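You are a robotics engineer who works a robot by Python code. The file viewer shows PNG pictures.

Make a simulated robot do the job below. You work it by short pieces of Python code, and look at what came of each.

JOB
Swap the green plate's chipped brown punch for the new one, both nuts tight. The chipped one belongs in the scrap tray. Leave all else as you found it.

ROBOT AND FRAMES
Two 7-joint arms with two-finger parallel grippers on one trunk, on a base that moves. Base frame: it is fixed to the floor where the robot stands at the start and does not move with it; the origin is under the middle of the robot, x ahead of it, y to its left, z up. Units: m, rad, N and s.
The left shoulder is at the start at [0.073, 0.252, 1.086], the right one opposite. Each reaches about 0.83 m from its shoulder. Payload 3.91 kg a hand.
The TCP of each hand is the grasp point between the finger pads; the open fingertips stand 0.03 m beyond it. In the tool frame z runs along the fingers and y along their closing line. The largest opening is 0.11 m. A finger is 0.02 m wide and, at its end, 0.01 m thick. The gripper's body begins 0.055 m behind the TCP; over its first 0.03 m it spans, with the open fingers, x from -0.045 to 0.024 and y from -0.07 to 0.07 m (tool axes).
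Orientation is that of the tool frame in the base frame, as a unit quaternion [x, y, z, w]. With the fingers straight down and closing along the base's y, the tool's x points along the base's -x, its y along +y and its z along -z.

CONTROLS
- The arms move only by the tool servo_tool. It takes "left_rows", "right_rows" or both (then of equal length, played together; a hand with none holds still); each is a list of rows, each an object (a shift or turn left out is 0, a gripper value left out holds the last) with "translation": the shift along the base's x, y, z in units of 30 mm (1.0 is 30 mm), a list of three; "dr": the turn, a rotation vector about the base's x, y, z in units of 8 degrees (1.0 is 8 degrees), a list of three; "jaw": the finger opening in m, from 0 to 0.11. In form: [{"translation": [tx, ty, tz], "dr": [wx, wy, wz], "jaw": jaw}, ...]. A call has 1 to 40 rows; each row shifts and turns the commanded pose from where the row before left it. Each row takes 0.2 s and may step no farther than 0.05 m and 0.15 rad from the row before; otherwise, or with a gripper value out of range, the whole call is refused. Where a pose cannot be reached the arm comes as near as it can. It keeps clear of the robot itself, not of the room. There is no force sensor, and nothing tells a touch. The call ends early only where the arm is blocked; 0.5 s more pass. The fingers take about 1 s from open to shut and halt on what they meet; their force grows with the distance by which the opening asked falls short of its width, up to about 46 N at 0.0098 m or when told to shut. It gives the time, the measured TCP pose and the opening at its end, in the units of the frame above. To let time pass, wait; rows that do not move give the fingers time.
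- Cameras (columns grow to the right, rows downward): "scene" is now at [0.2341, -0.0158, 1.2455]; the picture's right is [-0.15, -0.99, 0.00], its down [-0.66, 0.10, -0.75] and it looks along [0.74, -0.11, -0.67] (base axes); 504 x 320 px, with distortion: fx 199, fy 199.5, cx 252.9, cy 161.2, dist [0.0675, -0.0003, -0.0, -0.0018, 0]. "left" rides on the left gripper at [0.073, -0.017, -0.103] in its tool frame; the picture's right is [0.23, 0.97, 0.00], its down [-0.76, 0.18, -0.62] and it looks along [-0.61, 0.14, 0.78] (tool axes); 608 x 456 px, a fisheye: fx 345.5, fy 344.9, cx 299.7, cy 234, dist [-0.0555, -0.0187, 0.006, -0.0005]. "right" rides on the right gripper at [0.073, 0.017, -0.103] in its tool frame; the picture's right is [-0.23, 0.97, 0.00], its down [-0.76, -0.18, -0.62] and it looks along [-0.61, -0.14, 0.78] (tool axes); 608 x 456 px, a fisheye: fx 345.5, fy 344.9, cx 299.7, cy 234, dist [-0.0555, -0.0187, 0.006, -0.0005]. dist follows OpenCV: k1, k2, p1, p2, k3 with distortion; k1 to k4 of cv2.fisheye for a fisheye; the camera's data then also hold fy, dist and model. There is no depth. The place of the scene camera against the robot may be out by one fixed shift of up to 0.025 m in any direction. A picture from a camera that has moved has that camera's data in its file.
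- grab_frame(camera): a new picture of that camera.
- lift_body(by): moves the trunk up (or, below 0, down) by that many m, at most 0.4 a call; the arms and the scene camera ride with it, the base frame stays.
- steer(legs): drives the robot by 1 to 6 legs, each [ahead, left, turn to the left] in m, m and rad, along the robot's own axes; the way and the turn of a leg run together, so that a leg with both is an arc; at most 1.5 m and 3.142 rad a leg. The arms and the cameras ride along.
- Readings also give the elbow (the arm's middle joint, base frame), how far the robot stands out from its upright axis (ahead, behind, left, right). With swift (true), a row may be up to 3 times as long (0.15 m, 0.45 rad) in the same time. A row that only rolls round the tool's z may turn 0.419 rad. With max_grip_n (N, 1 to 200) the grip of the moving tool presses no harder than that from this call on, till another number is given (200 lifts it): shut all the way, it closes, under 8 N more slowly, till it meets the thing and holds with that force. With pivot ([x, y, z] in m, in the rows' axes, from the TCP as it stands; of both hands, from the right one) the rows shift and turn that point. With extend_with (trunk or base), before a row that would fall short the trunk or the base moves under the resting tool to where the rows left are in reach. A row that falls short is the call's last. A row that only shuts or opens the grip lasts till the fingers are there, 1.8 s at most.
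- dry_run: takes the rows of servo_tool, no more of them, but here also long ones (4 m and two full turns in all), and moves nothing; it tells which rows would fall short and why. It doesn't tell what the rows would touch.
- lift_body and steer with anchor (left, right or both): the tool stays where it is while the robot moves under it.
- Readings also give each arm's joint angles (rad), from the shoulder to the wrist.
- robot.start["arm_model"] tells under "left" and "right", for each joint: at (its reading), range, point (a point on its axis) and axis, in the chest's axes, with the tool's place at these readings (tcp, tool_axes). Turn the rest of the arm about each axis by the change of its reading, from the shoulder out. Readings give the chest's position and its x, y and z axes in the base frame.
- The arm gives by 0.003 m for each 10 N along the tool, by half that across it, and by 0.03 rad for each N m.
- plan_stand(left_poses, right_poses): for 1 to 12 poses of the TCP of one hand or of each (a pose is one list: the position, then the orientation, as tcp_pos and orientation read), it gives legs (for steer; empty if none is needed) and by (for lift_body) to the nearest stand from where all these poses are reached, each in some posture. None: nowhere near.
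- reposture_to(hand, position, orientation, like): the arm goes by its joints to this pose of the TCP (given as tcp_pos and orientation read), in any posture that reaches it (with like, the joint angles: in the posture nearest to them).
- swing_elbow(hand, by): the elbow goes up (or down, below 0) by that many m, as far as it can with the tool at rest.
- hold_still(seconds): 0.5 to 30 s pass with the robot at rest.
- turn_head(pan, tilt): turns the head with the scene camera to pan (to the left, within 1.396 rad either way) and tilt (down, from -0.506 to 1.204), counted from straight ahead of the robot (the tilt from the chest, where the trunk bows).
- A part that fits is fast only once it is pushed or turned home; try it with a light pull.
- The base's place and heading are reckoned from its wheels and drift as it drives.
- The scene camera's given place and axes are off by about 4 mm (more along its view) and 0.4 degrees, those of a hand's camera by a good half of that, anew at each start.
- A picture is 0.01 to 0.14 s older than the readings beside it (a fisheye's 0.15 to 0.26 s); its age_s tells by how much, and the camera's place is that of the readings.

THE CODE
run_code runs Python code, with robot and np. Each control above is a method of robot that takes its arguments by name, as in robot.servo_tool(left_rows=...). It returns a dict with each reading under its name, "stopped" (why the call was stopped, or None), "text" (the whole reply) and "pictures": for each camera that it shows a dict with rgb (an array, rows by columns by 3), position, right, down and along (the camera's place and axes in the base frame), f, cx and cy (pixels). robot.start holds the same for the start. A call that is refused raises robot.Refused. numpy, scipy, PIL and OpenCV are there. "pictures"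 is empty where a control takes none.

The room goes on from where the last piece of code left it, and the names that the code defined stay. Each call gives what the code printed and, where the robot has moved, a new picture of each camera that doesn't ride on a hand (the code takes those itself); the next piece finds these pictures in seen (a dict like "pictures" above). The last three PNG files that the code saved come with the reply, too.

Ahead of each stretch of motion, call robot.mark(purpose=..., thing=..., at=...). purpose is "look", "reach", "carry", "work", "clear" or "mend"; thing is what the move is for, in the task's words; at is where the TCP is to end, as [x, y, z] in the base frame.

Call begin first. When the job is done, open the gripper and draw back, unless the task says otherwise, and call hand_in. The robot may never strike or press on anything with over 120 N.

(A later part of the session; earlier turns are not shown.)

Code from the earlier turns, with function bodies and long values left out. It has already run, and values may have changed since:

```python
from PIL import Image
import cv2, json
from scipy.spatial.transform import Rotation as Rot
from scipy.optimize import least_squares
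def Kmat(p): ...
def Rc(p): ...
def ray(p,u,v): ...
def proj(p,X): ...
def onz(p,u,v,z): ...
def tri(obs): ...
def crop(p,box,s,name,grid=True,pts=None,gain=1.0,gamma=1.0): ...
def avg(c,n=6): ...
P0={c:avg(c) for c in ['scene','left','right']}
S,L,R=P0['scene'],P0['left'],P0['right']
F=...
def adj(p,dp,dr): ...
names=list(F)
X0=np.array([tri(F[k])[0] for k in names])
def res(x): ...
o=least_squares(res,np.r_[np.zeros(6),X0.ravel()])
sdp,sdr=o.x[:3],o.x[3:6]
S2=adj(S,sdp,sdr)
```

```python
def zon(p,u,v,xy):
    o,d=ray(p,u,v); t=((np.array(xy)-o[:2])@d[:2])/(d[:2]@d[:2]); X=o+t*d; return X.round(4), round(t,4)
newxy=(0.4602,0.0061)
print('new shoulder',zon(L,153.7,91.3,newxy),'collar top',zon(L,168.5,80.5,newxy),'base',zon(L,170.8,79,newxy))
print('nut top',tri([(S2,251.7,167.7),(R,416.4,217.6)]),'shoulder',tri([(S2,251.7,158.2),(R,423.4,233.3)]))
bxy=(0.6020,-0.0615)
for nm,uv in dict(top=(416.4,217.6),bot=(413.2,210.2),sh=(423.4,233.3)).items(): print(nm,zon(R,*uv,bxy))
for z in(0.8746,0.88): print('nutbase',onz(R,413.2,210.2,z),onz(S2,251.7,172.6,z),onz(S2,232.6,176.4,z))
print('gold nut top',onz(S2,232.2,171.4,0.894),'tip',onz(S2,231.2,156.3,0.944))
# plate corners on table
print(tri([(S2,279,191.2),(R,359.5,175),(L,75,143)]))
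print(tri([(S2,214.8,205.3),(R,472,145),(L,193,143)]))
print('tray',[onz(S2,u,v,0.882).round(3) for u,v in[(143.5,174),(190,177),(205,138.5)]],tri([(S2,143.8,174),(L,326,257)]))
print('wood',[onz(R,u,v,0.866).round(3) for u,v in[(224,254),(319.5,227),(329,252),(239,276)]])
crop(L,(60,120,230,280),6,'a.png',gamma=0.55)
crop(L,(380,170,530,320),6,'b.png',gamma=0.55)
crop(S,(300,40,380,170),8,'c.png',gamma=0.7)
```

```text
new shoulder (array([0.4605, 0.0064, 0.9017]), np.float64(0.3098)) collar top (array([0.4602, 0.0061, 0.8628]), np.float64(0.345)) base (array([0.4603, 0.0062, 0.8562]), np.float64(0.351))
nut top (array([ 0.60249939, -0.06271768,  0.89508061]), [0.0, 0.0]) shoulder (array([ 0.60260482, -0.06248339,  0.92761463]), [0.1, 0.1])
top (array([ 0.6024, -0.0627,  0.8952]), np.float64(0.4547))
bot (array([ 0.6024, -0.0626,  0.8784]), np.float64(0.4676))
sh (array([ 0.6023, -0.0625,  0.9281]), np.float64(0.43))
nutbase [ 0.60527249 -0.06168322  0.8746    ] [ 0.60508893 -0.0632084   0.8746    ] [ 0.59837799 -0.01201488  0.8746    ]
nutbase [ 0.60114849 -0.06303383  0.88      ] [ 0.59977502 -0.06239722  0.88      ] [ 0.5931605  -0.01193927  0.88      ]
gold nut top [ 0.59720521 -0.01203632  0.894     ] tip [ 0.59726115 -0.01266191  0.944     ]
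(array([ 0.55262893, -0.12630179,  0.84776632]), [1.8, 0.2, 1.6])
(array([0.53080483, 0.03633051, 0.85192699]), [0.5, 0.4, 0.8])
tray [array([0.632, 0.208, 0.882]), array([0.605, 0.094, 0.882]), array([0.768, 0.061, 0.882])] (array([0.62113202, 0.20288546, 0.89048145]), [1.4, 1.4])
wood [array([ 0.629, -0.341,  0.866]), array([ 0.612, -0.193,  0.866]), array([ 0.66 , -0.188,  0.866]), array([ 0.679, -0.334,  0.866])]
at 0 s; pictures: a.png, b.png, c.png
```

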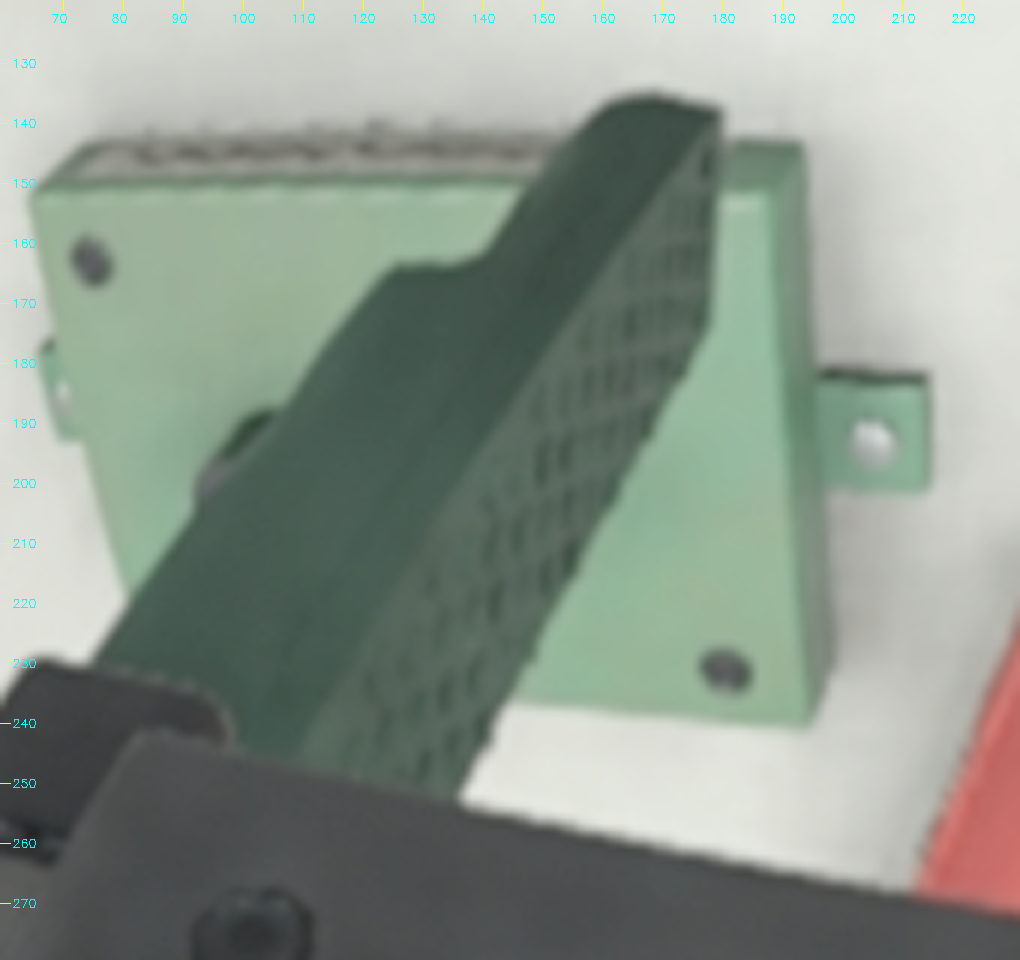

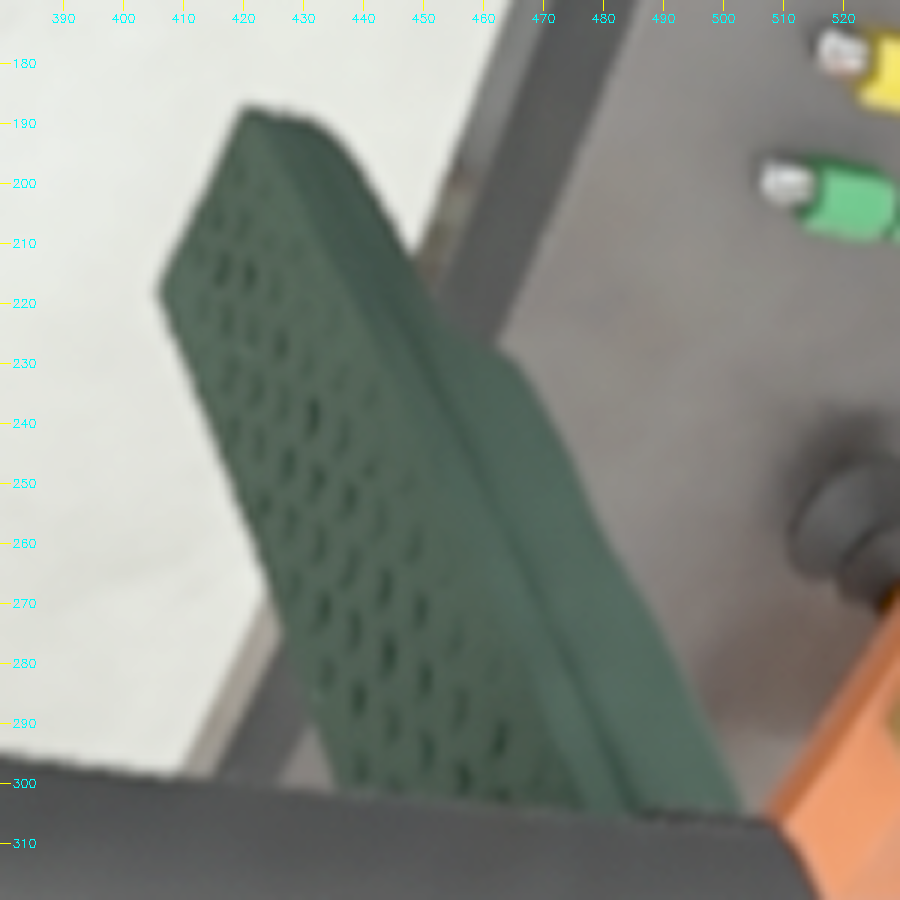

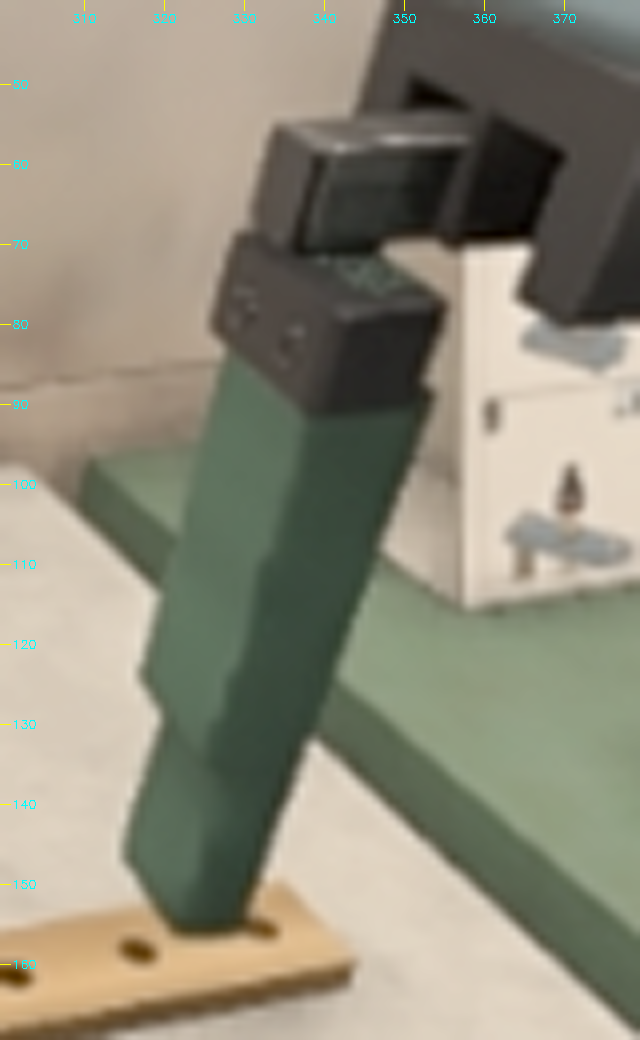

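```python
pc=np.array([0.5992,-0.0378]); ang=np.radians(7.0)
ex=np.array([np.cos(ang),np.sin(ang),0]); ey=np.array([-np.sin(ang),np.cos(ang),0]); ez=np.array([0,0,1.])
def rect(p,o,a,b,na,nb,step):
    I,J=np.meshgrid(np.arange(na),np.arange(nb))
    X=o+I[...,None]*step*a+J[...,None]*step*b
    uv=proj(p,X.reshape(-1,3)).reshape(nb,na,2).astype(np.float32)
    return cv2.remap(p['rgb'],uv[...,0],uv[...,1],cv2.INTER_CUBIC)
o_=np.r_[pc,0.882]-0.056*ex+0.085*ey
ims=[rect(p,o_,-ey,-ez,1130,260,0.00015) for p in(S2,R,L)]
Image.fromarray(np.vstack(ims)).save('a.png')

def Rdown(yaw):  # fingers straight down, yaw about base z (0: closing along y)
    return Rot.from_euler('z',yaw)*Rot.from_quat([0,1,0,0])
def mkrows(p0,R0,p1,R1,n,jaw=None):
    dp=(np.array(p1)-p0)/n/0.03; dr=(R1*R0.inv()).as_rotvec()/n/np.radians(8)
    rows=[{'translation':dp.tolist(),'dr':dr.tolist()} for i in range(n)]
    if jaw is not None: rows[0]['jaw']=jaw
    return rows
st=robot.start
pr=np.array(st['right_tcp_pos']); Rr=Rot.from_quat(st['right_orientation'])
base=mkrows(pr,Rr,[0.6024,-0.0626,0.98],Rdown(0),10)+mkrows(np.array([0.6024,-0.0626,0.98]),Rdown(0),[0.6024,-0.0626,0.91],Rdown(0),2)
for sgn in(1,-1):
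    r=robot.dry_run(right_rows=base+[{'dr':[0,0,sgn*15/8]}]*22)
    print(sgn,r['text'])
```

```text
1 right hand would fall short: row 16, 17, 18, 19, 20, 21, 22, 23, 24, 25, 26, 27 (row 16: joint 7 at its end (1 is at the shoulder); short by 0.0 m and 0.209 rad; another posture of the arm reaches the last pose; with extend_with the robot looks for a place from which the rows are in reach)
-1 right hand would fall short: row 34 (row 34: joint 3, 7 at its end (1 is at the shoulder); short by 0.001 m and 0.262 rad; another posture of the arm reaches the last pose; with extend_with the robot looks for a place from which the rows are in reach)
at 0 s; pictures: scene, a.png
```

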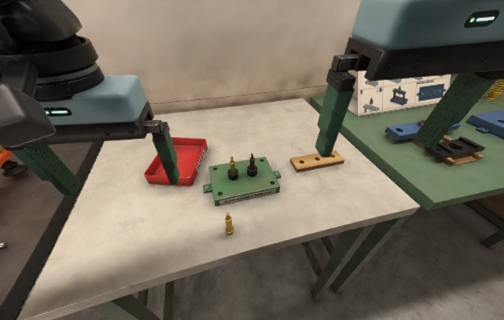

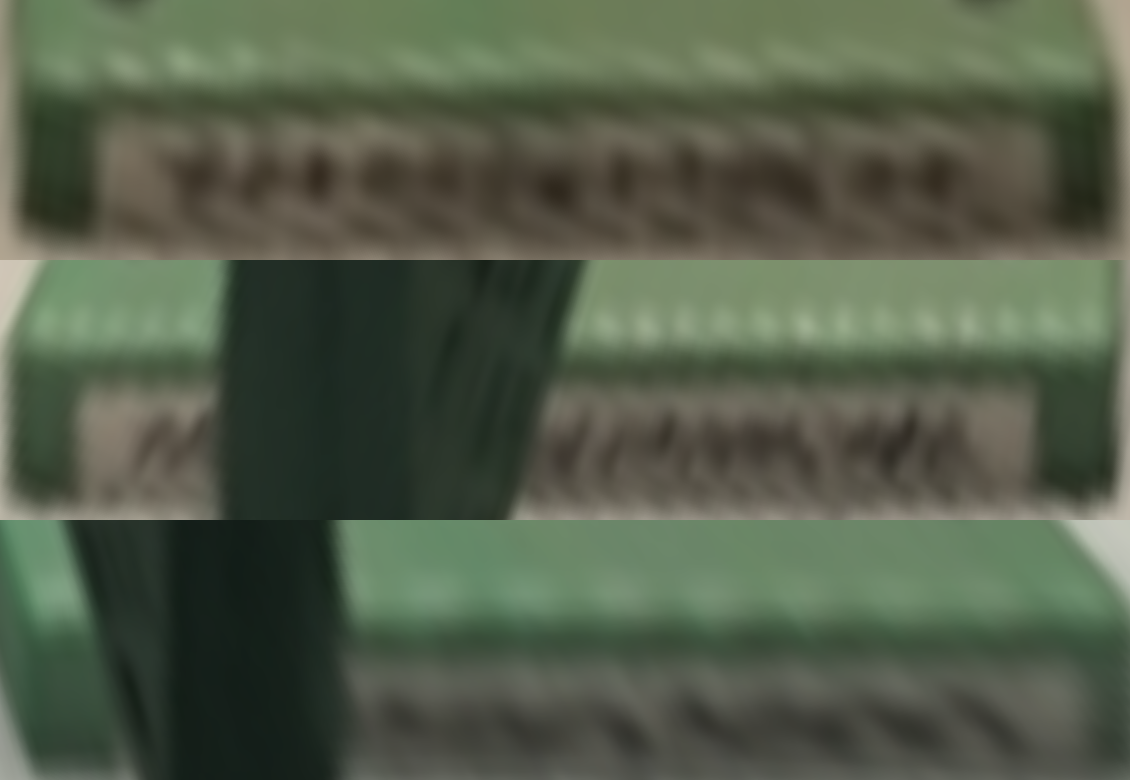

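```python
from scipy.interpolate import PchipInterpolator
last=robot.start
def yaw_of(q,near=0):
    M=(Rot.from_quat(q)*Rot.from_quat([0,1,0,0]).inv()).as_matrix(); y=np.arctan2(M[1,0],M[0,0])
    return y+2*np.pi*np.round((near-y)/(2*np.pi))
def tilt_of(q):
    z=Rot.from_quat(q).as_matrix()[:,2]; return np.degrees(z[:2]).round(2)
CMD={h:dict(p=np.array(last[h+'_tcp_pos'],float),yaw=0.0) for h in('left','right')}
def show(r,hs=('left','right')):
    print('t',r['time'],'stopped',r['stopped'])
    for h in hs:
        q=r[h+'_orientation']
        print(h,r[h+'_tcp_pos'],'err mm',((np.array(r[h+'_tcp_pos'])-CMD[h]['p'])*1000).round(1),'yaw',round(np.degrees(yaw_of(q,CMD[h]['yaw'])),2),'cmd',round(np.degrees(CMD[h]['yaw']),2),'tilt',tilt_of(q),'open',r[h+'_opening'],'q',r[h+'_joint angles'])
def plan(h,wps,n=None,v=0.04,w=0.14,jaw=None,jaw_at=0,ease=True):
    """wps: list of (x,y,z,yaw_deg); smooth path from the commanded pose"""
    W=np.array([np.r_[CMD[h]['p'],CMD[h]['yaw']]]+[[a,b,c,np.radians(d)] for a,b,c,d in wps])
    seg=np.maximum(np.linalg.norm(np.diff(W[:,:3],axis=0),axis=1)/v,np.abs(np.diff(W[:,3]))/w)+1e-6
    s=np.r_[0,np.cumsum(seg)]; f=PchipInterpolator(s,W)
    N=n or max(1,int(np.ceil(s[-1])))
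    while True:
        k=np.arange(N)+0.5
        wt=np.minimum(1,np.minimum(k+0.3,N-k+0.3)/2.0) if ease else np.ones(N)
        Q=f(np.r_[0,np.cumsum(wt)]/wt.sum()*s[-1]); D=np.diff(Q,axis=0)
        if n or (np.linalg.norm(D[:,:3],axis=1).max()<=v*1.1 and np.abs(D[:,3]).max()<=w*1.04): break
        N+=1
    rows=[{'translation':(d[:3]/0.03).tolist(),'dr':[0,0,float(d[3]/np.radians(8))]} for d in D]
    if jaw is not None: rows[min(jaw_at,N-1)]['jaw']=jaw
    return rows
def run(left=None,right=None,quiet=False,**kw):
    global last
    a={}
    if left and right:
        n=max(len(left),len(right)); left=left+[{}]*(n-len(left)); right=right+[{}]*(n-len(right))
    if left: a['left_rows']=left
    if right: a['right_rows']=right
    r=robot.servo_tool(**a,**kw); last=r
    for h,rows in(('left',left),('right',right)):
        for w in rows or []:
            CMD[h]['p']=CMD[h]['p']+np.array(w.get('translation',[0,0,0]))*0.03
            CMD[h]['yaw']+=w.get('dr',[0,0,0])[2]*np.radians(8)
    if r['stopped']: print(r['text'])
    if not quiet: show(r,[h for h,x in(('left',left),('right',right)) if x])
    return r
def full(p,name,s=2,gamma=1.0,pts=None): crop(p,(0,0,p['rgb'].shape[1],p['rgb'].shape[0]),s,name,grid=False,gamma=gamma,pts=pts)
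robot.mark(purpose='reach',thing="the brown punch's nut",at=[0.6024,-0.0626,0.909])
r=run(right=plan('right',[(0.465,-0.14,1.005,-25)],jaw=0.042))
print(r['text'])
R1=avg('right')
full(R1,'a.png')
Image.fromarray(rect(R1,o_,-ey,-ez,1130,260,0.00015)).save('b.png')
```

```text
t 1.6 stopped None
right [0.465, -0.1406, 1.0032] err mm [ 0.  -0.6 -1.8] yaw -24.82 cmd -25.0 tilt [-0.25 -0.06] open 0.0417 q [2.377, 0.634, -1.583, 1.899, -1.311, 1.644, -1.433]
time: 1.6
left_tcp_pos: [0.4432, 0.1319, 1.0742]
left_orientation: [0.0, 1.0, 0.0, 0.001]
left_opening: 0.1101
left_joint angles: [2.196, 0.539, -1.129, 1.876, -1.332, 2.007, -1.733]
left_elbow: [0.3705, 0.402, 1.1296]
right_tcp_pos: [0.465, -0.1406, 1.0032]
right_orientation: [0.215, 0.977, -0.001, -0.002]
right_opening: 0.0417
right_joint angles: [2.377, 0.634, -1.583, 1.899, -1.311, 1.644, -1.433]
right_elbow: [0.3489, -0.4219, 1.1639]
right joints allow a turn about the tool's z of: [4.712, -1.571]
trunk travel left (down, up): [-0.35, 0.164]
robot x, y, heading: [-0.0013, 0.0008, 0.001]
stands out: [0.513, 0.306, 0.472, 0.486]
chest position: [0.0556, -0.0, 1.0976]
chest axes: [[0.8607, 0.0, -0.5092], [0.0, 1.0, 0.0001], [0.5092, -0.0001, 0.8607]]
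head pan, tilt: [-0.154, 0.728]
at 2 s; pictures: scene, a.png, b.png
```

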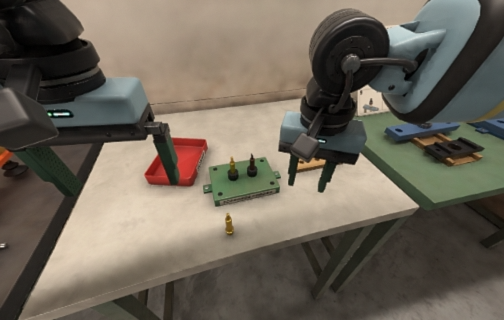

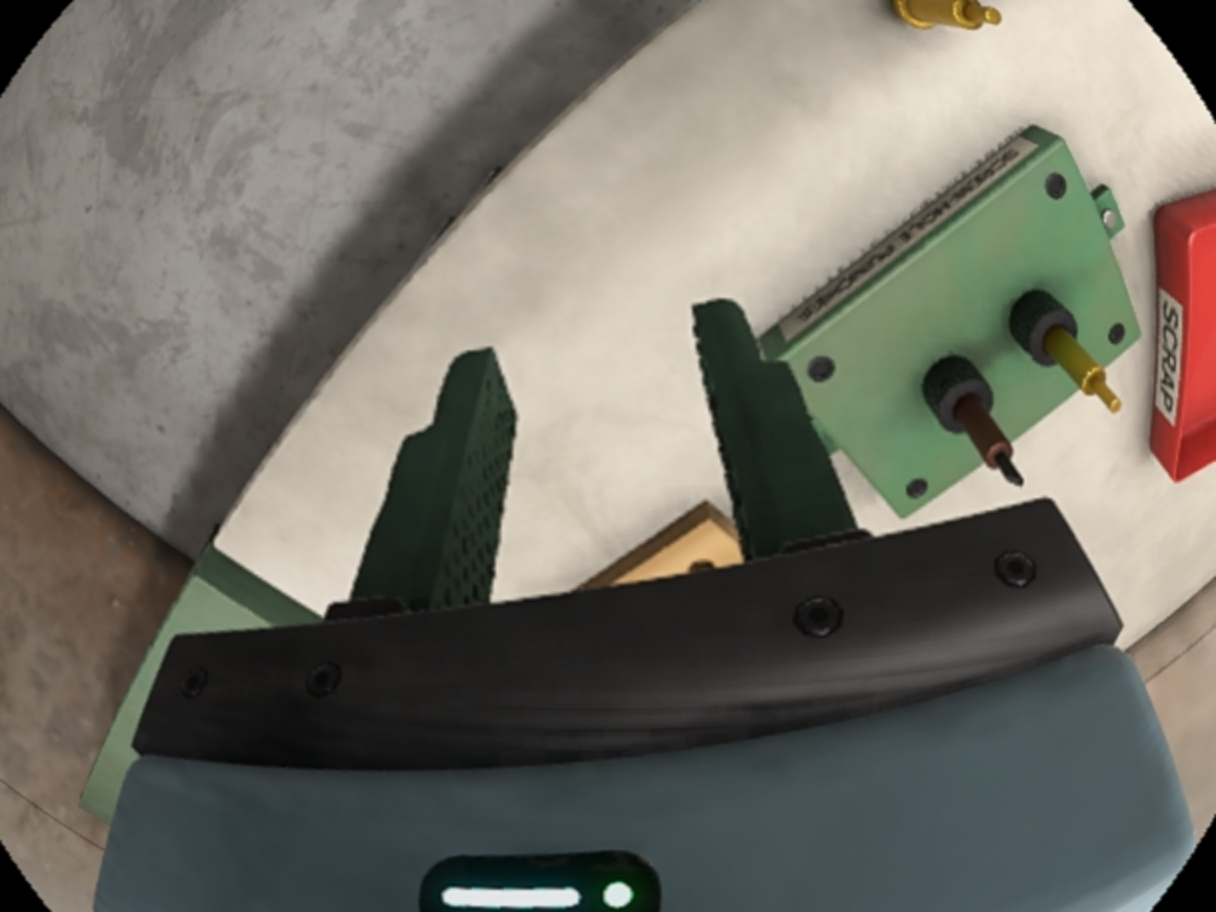

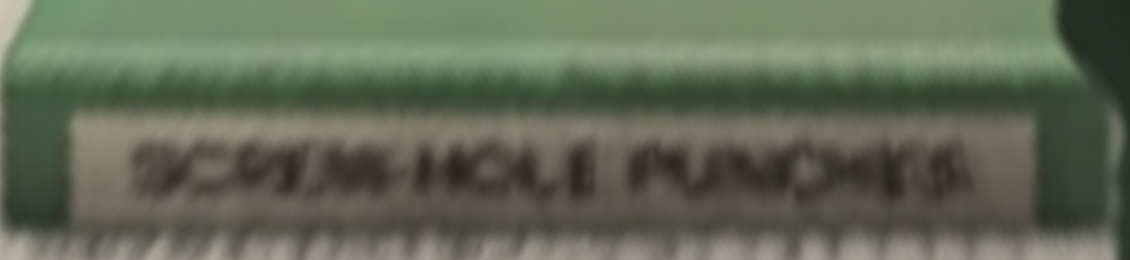

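```python
def circ(c,r,z,n=48):
    t=np.linspace(0,2*np.pi,n,endpoint=False); return np.c_[c[0]+r*np.cos(t),c[1]+r*np.sin(t),np.full(n,z)]
B=np.array([0.6024,-0.0626]); G=np.array([0.5963,-0.0127])
def model(c): return np.vstack([circ(c,.0135,.895),circ(c,.0135,.877),circ(c,.006,.928,20),circ(c,.003,.944,12)])
crop(R1,(450,135,570,250),10,'a.png',gamma=0.6)
crop(R1,(450,135,570,250),10,'b.png',gamma=0.6,pts=proj(R1,np.vstack([model(B),model(G)])))
crop(R1,(435,0,510,30),12,'c.png')
```

```text
at 2 s; pictures: a.png, b.png, c.png
```

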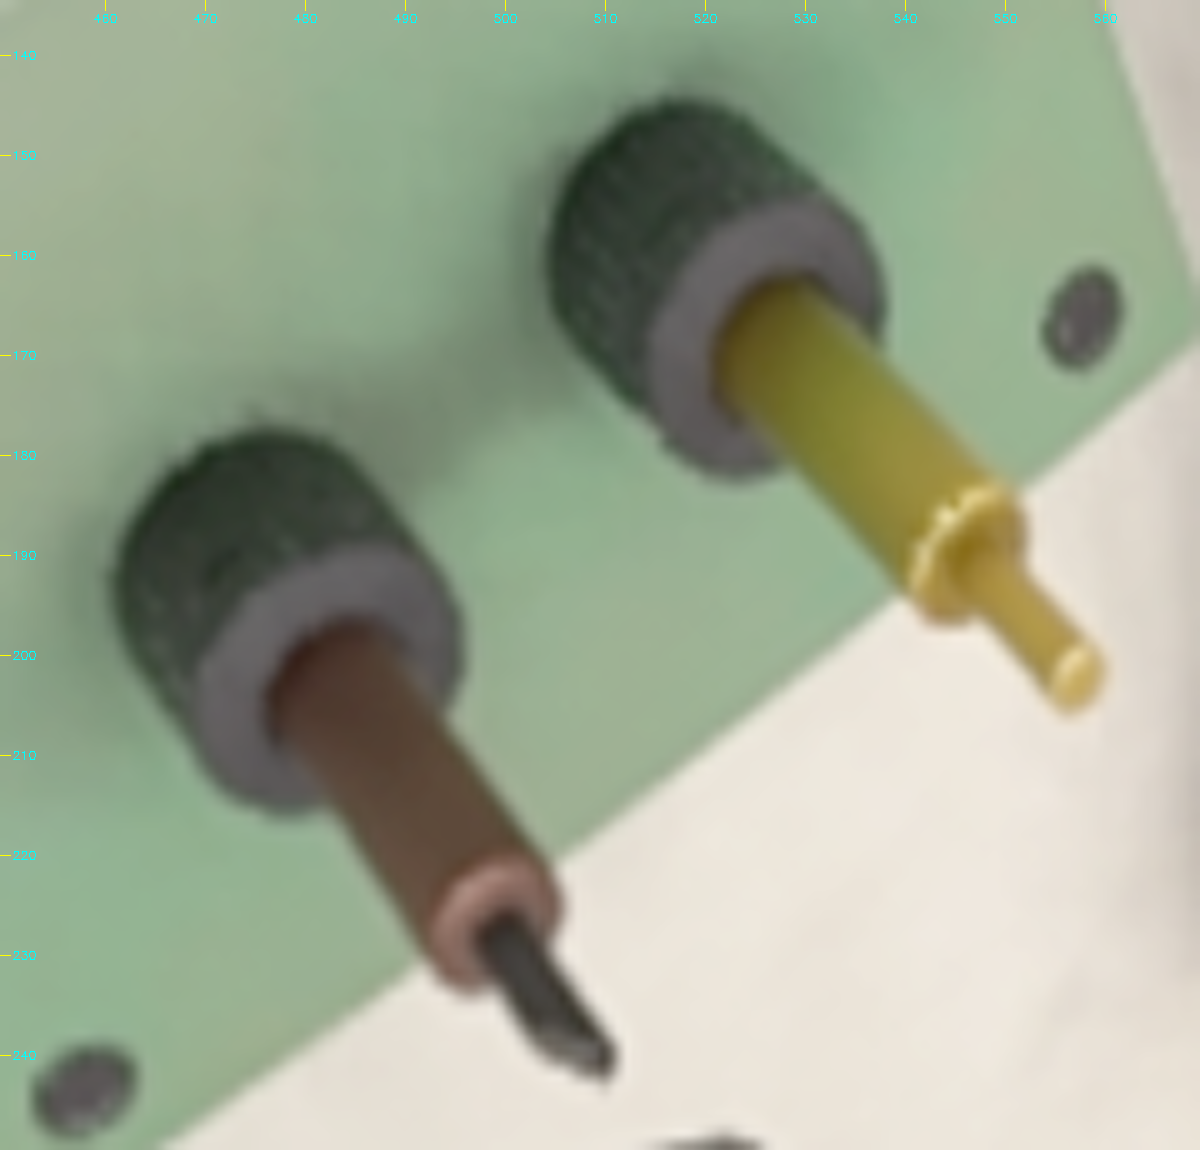

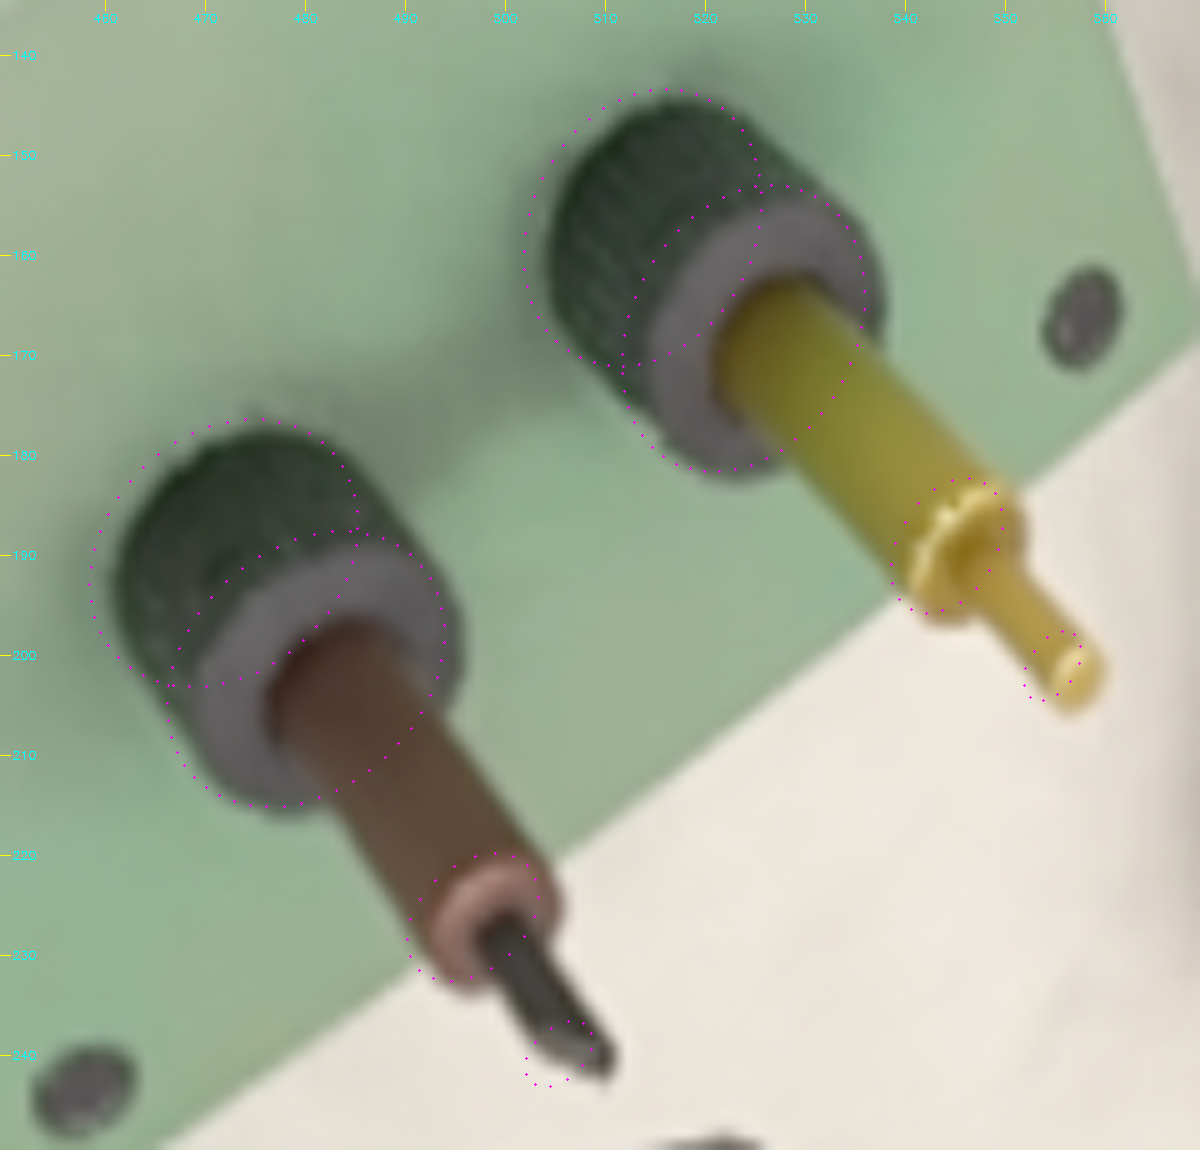

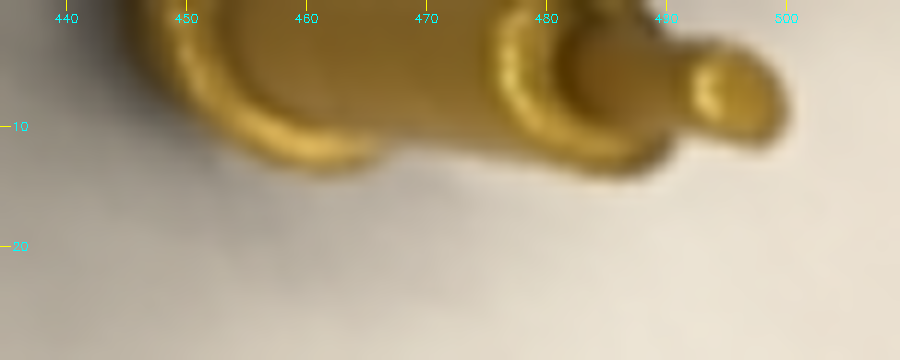

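```python
rows=plan('right',[(0.6025,-0.0620,0.988,-270)],w=0.30)
print(len(rows))
r=run(right=rows,swift=True)
print([l for l in r['text'].split('\n') if 'allow' in l or 'elbow' in l])
R2=avg('right')
full(R2,'a.png')
u,v=proj(R2,[*B,0.905])[0].astype(int)
crop(R2,(u-110,v-80,u+110,v+90),5,'b.png',gamma=0.6,pts=proj(R2,np.vstack([model(B),model(G)])))
```

```text
16
t 5.2 stopped None
right [0.6037, -0.0628, 0.9867] err mm [ 1.2 -0.8 -1.3] yaw -270.32 cmd -270.0 tilt [-0.32  0.  ] open 0.0417 q [2.51, 0.161, -1.997, 1.14, -1.054, 1.44, 2.435]
['left_elbow: [0.3701, 0.4026, 1.1251]', 'right_elbow: [0.3864, -0.2789, 1.2024]', "right joints allow a turn about the tool's z of: [0.698, -5.411]"]
at 5 s; pictures: scene, a.png, b.png
```

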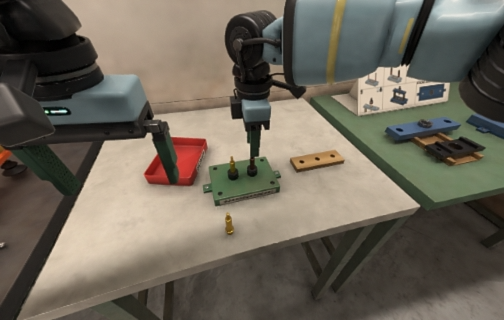

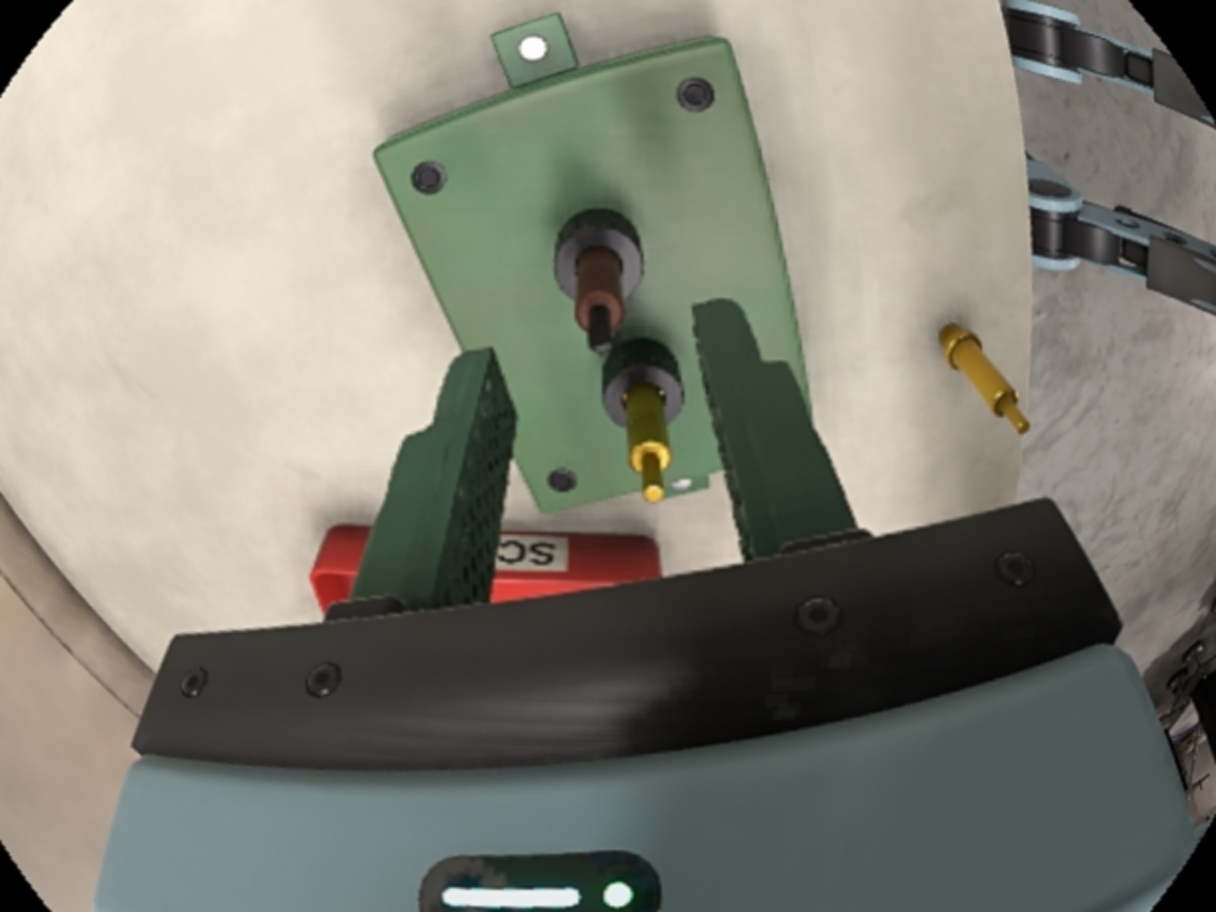

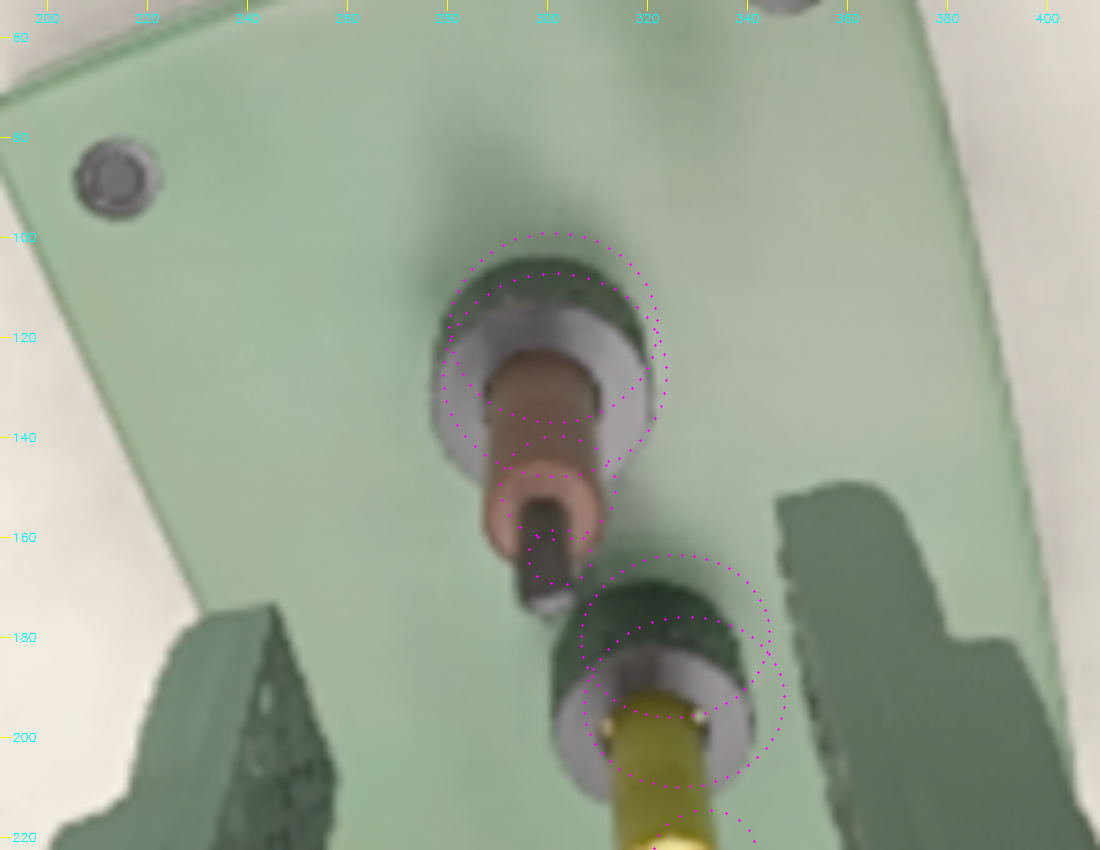

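```python
def tile(items,name,half=16,s=10,gamma=0.6,cols=4):
    ims=[]
    for lab,p,u,v in items:
        u0,v0=int(round(u))-half,int(round(v))-half
        a=np.pad(p['rgb'],((60,60),(60,60),(0,0)))[v0+60:v0+60+2*half,u0+60:u0+60+2*half].astype(float)
        a=(255*(a/255)**gamma).astype(np.uint8); im=np.ascontiguousarray(cv2.resize(a,None,fx=s,fy=s,interpolation=cv2.INTER_CUBIC))
        X,Y=int((u-u0+.5)*s),int((v-v0+.5)*s)
        cv2.drawMarker(im,(X,Y),(255,0,255),cv2.MARKER_CROSS,10,1); cv2.putText(im,f'{lab} {u:.1f},{v:.1f}',(3,14),0,0.5,(0,0,255),1)
        ims.append(im)
    while len(ims)%cols: ims.append(np.zeros_like(ims[0]))
    Image.fromarray(np.vstack([np.hstack(ims[i:i+cols]) for i in range(0,len(ims),cols)])).save(name)
def blob(p,u,v,rad,ch='bolt'):
    # centroid of the non-green spot near u,v
    for it in range(4):
        u0,v0=int(round(u))-rad,int(round(v))-rad
        a=p['rgb'][v0:v0+2*rad+1,u0:u0+2*rad+1].astype(float)
        g=a[...,1]
        yy,xx=np.mgrid[v0:v0+2*rad+1,u0:u0+2*rad+1]; d=np.hypot(xx-u,yy-v)
        bg=np.median(g[(d>rad-1.2)&(d<=rad)]); fg=np.percentile(g[d<rad*.6],60) 
        w=np.clip((bg-g)/(bg-fg)*1.6-0.3,0,1)*(d<=rad)
        u,v=(w*xx).sum()/w.sum(),(w*yy).sum()/w.sum()
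    return u,v
OB={}
OB['R0']={'nr':blob(R,376.9,190.5,7),'fr':blob(R,389.6,240.6,6),'newtip':(473.4,115.5),'rtab':(361.2,215.5),'btop':(416.4,217.6),'bsh':(423.4,233.3)}
OB['R1']={'nr':blob(R1,410,184,9),'fr':blob(R1,458,243.5,8),'nl':blob(R1,527.5,92.5,8),'fl':blob(R1,557.8,166.3,7),'gtip':(557.1,202.4),'newtip':(495.8,7.6),'btop':(482.4,202.4),'gtop':(526.2,168.4),'bsh':(499,227.2),'gsh':(546.3,190),'ltab':(553.8,108.7)}
OB['R2']={'nr':blob(R2,347.5,47,12),'fr':blob(R2,214,88.3,12),'fl':blob(R2,281,240,9),'gtip':(326.5,246.3),'newtip':(510.8,213.5),'btop':(299,132.7),'gtop':(321.2,198.2),'bsh':(299.3,156),'gsh':(324.5,228.7),'rtab':(266.2,23.7)}
OB['L0']={'nr':blob(L,74.8,163.2,6),'fl':blob(L,180.3,231.3,7),'newtip':(146.4,96.3),'ltab':(205,193.2)}
OB['S0']={'nr':blob(S,271.8,182.3,4),'fr':blob(S,261.2,159.9,3),'nl':blob(S,219.6,193.1,4),'fl':blob(S,214.6,168.2,3),'newtip':(227.3,213.5),'rtab':(276.5,173.3),'ltab':(206.3,186.7),'btop':(251.7,167.7),'bsh':(251.7,158.2),'gtop':(232.2,171.4)}
PIC={'R0':R,'R1':R1,'R2':R2,'L0':L,'S0':S}
tile([(k,R1,*uv) for k,uv in OB['R1'].items()],'a.png',half=18,s=8)
tile([(k,R2,*uv) for k,uv in OB['R2'].items()],'b.png',half=25,s=6)
tile([('a',R2,245.3,173),('b',R2,258,208.5),('c',R2,345.7,152),('d',R,177,191),('e',R,193,221),('f',R,422,139.5),('g',R,424,177.5),('l1',L,179.8,137.3),('l2',L,178,173.5),('l3',L,420.3,187),('l4',L,405.7,218)],'c.png',half=15,s=10)
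```

```text
at 5 s; pictures: a.png, b.png, c.png
```

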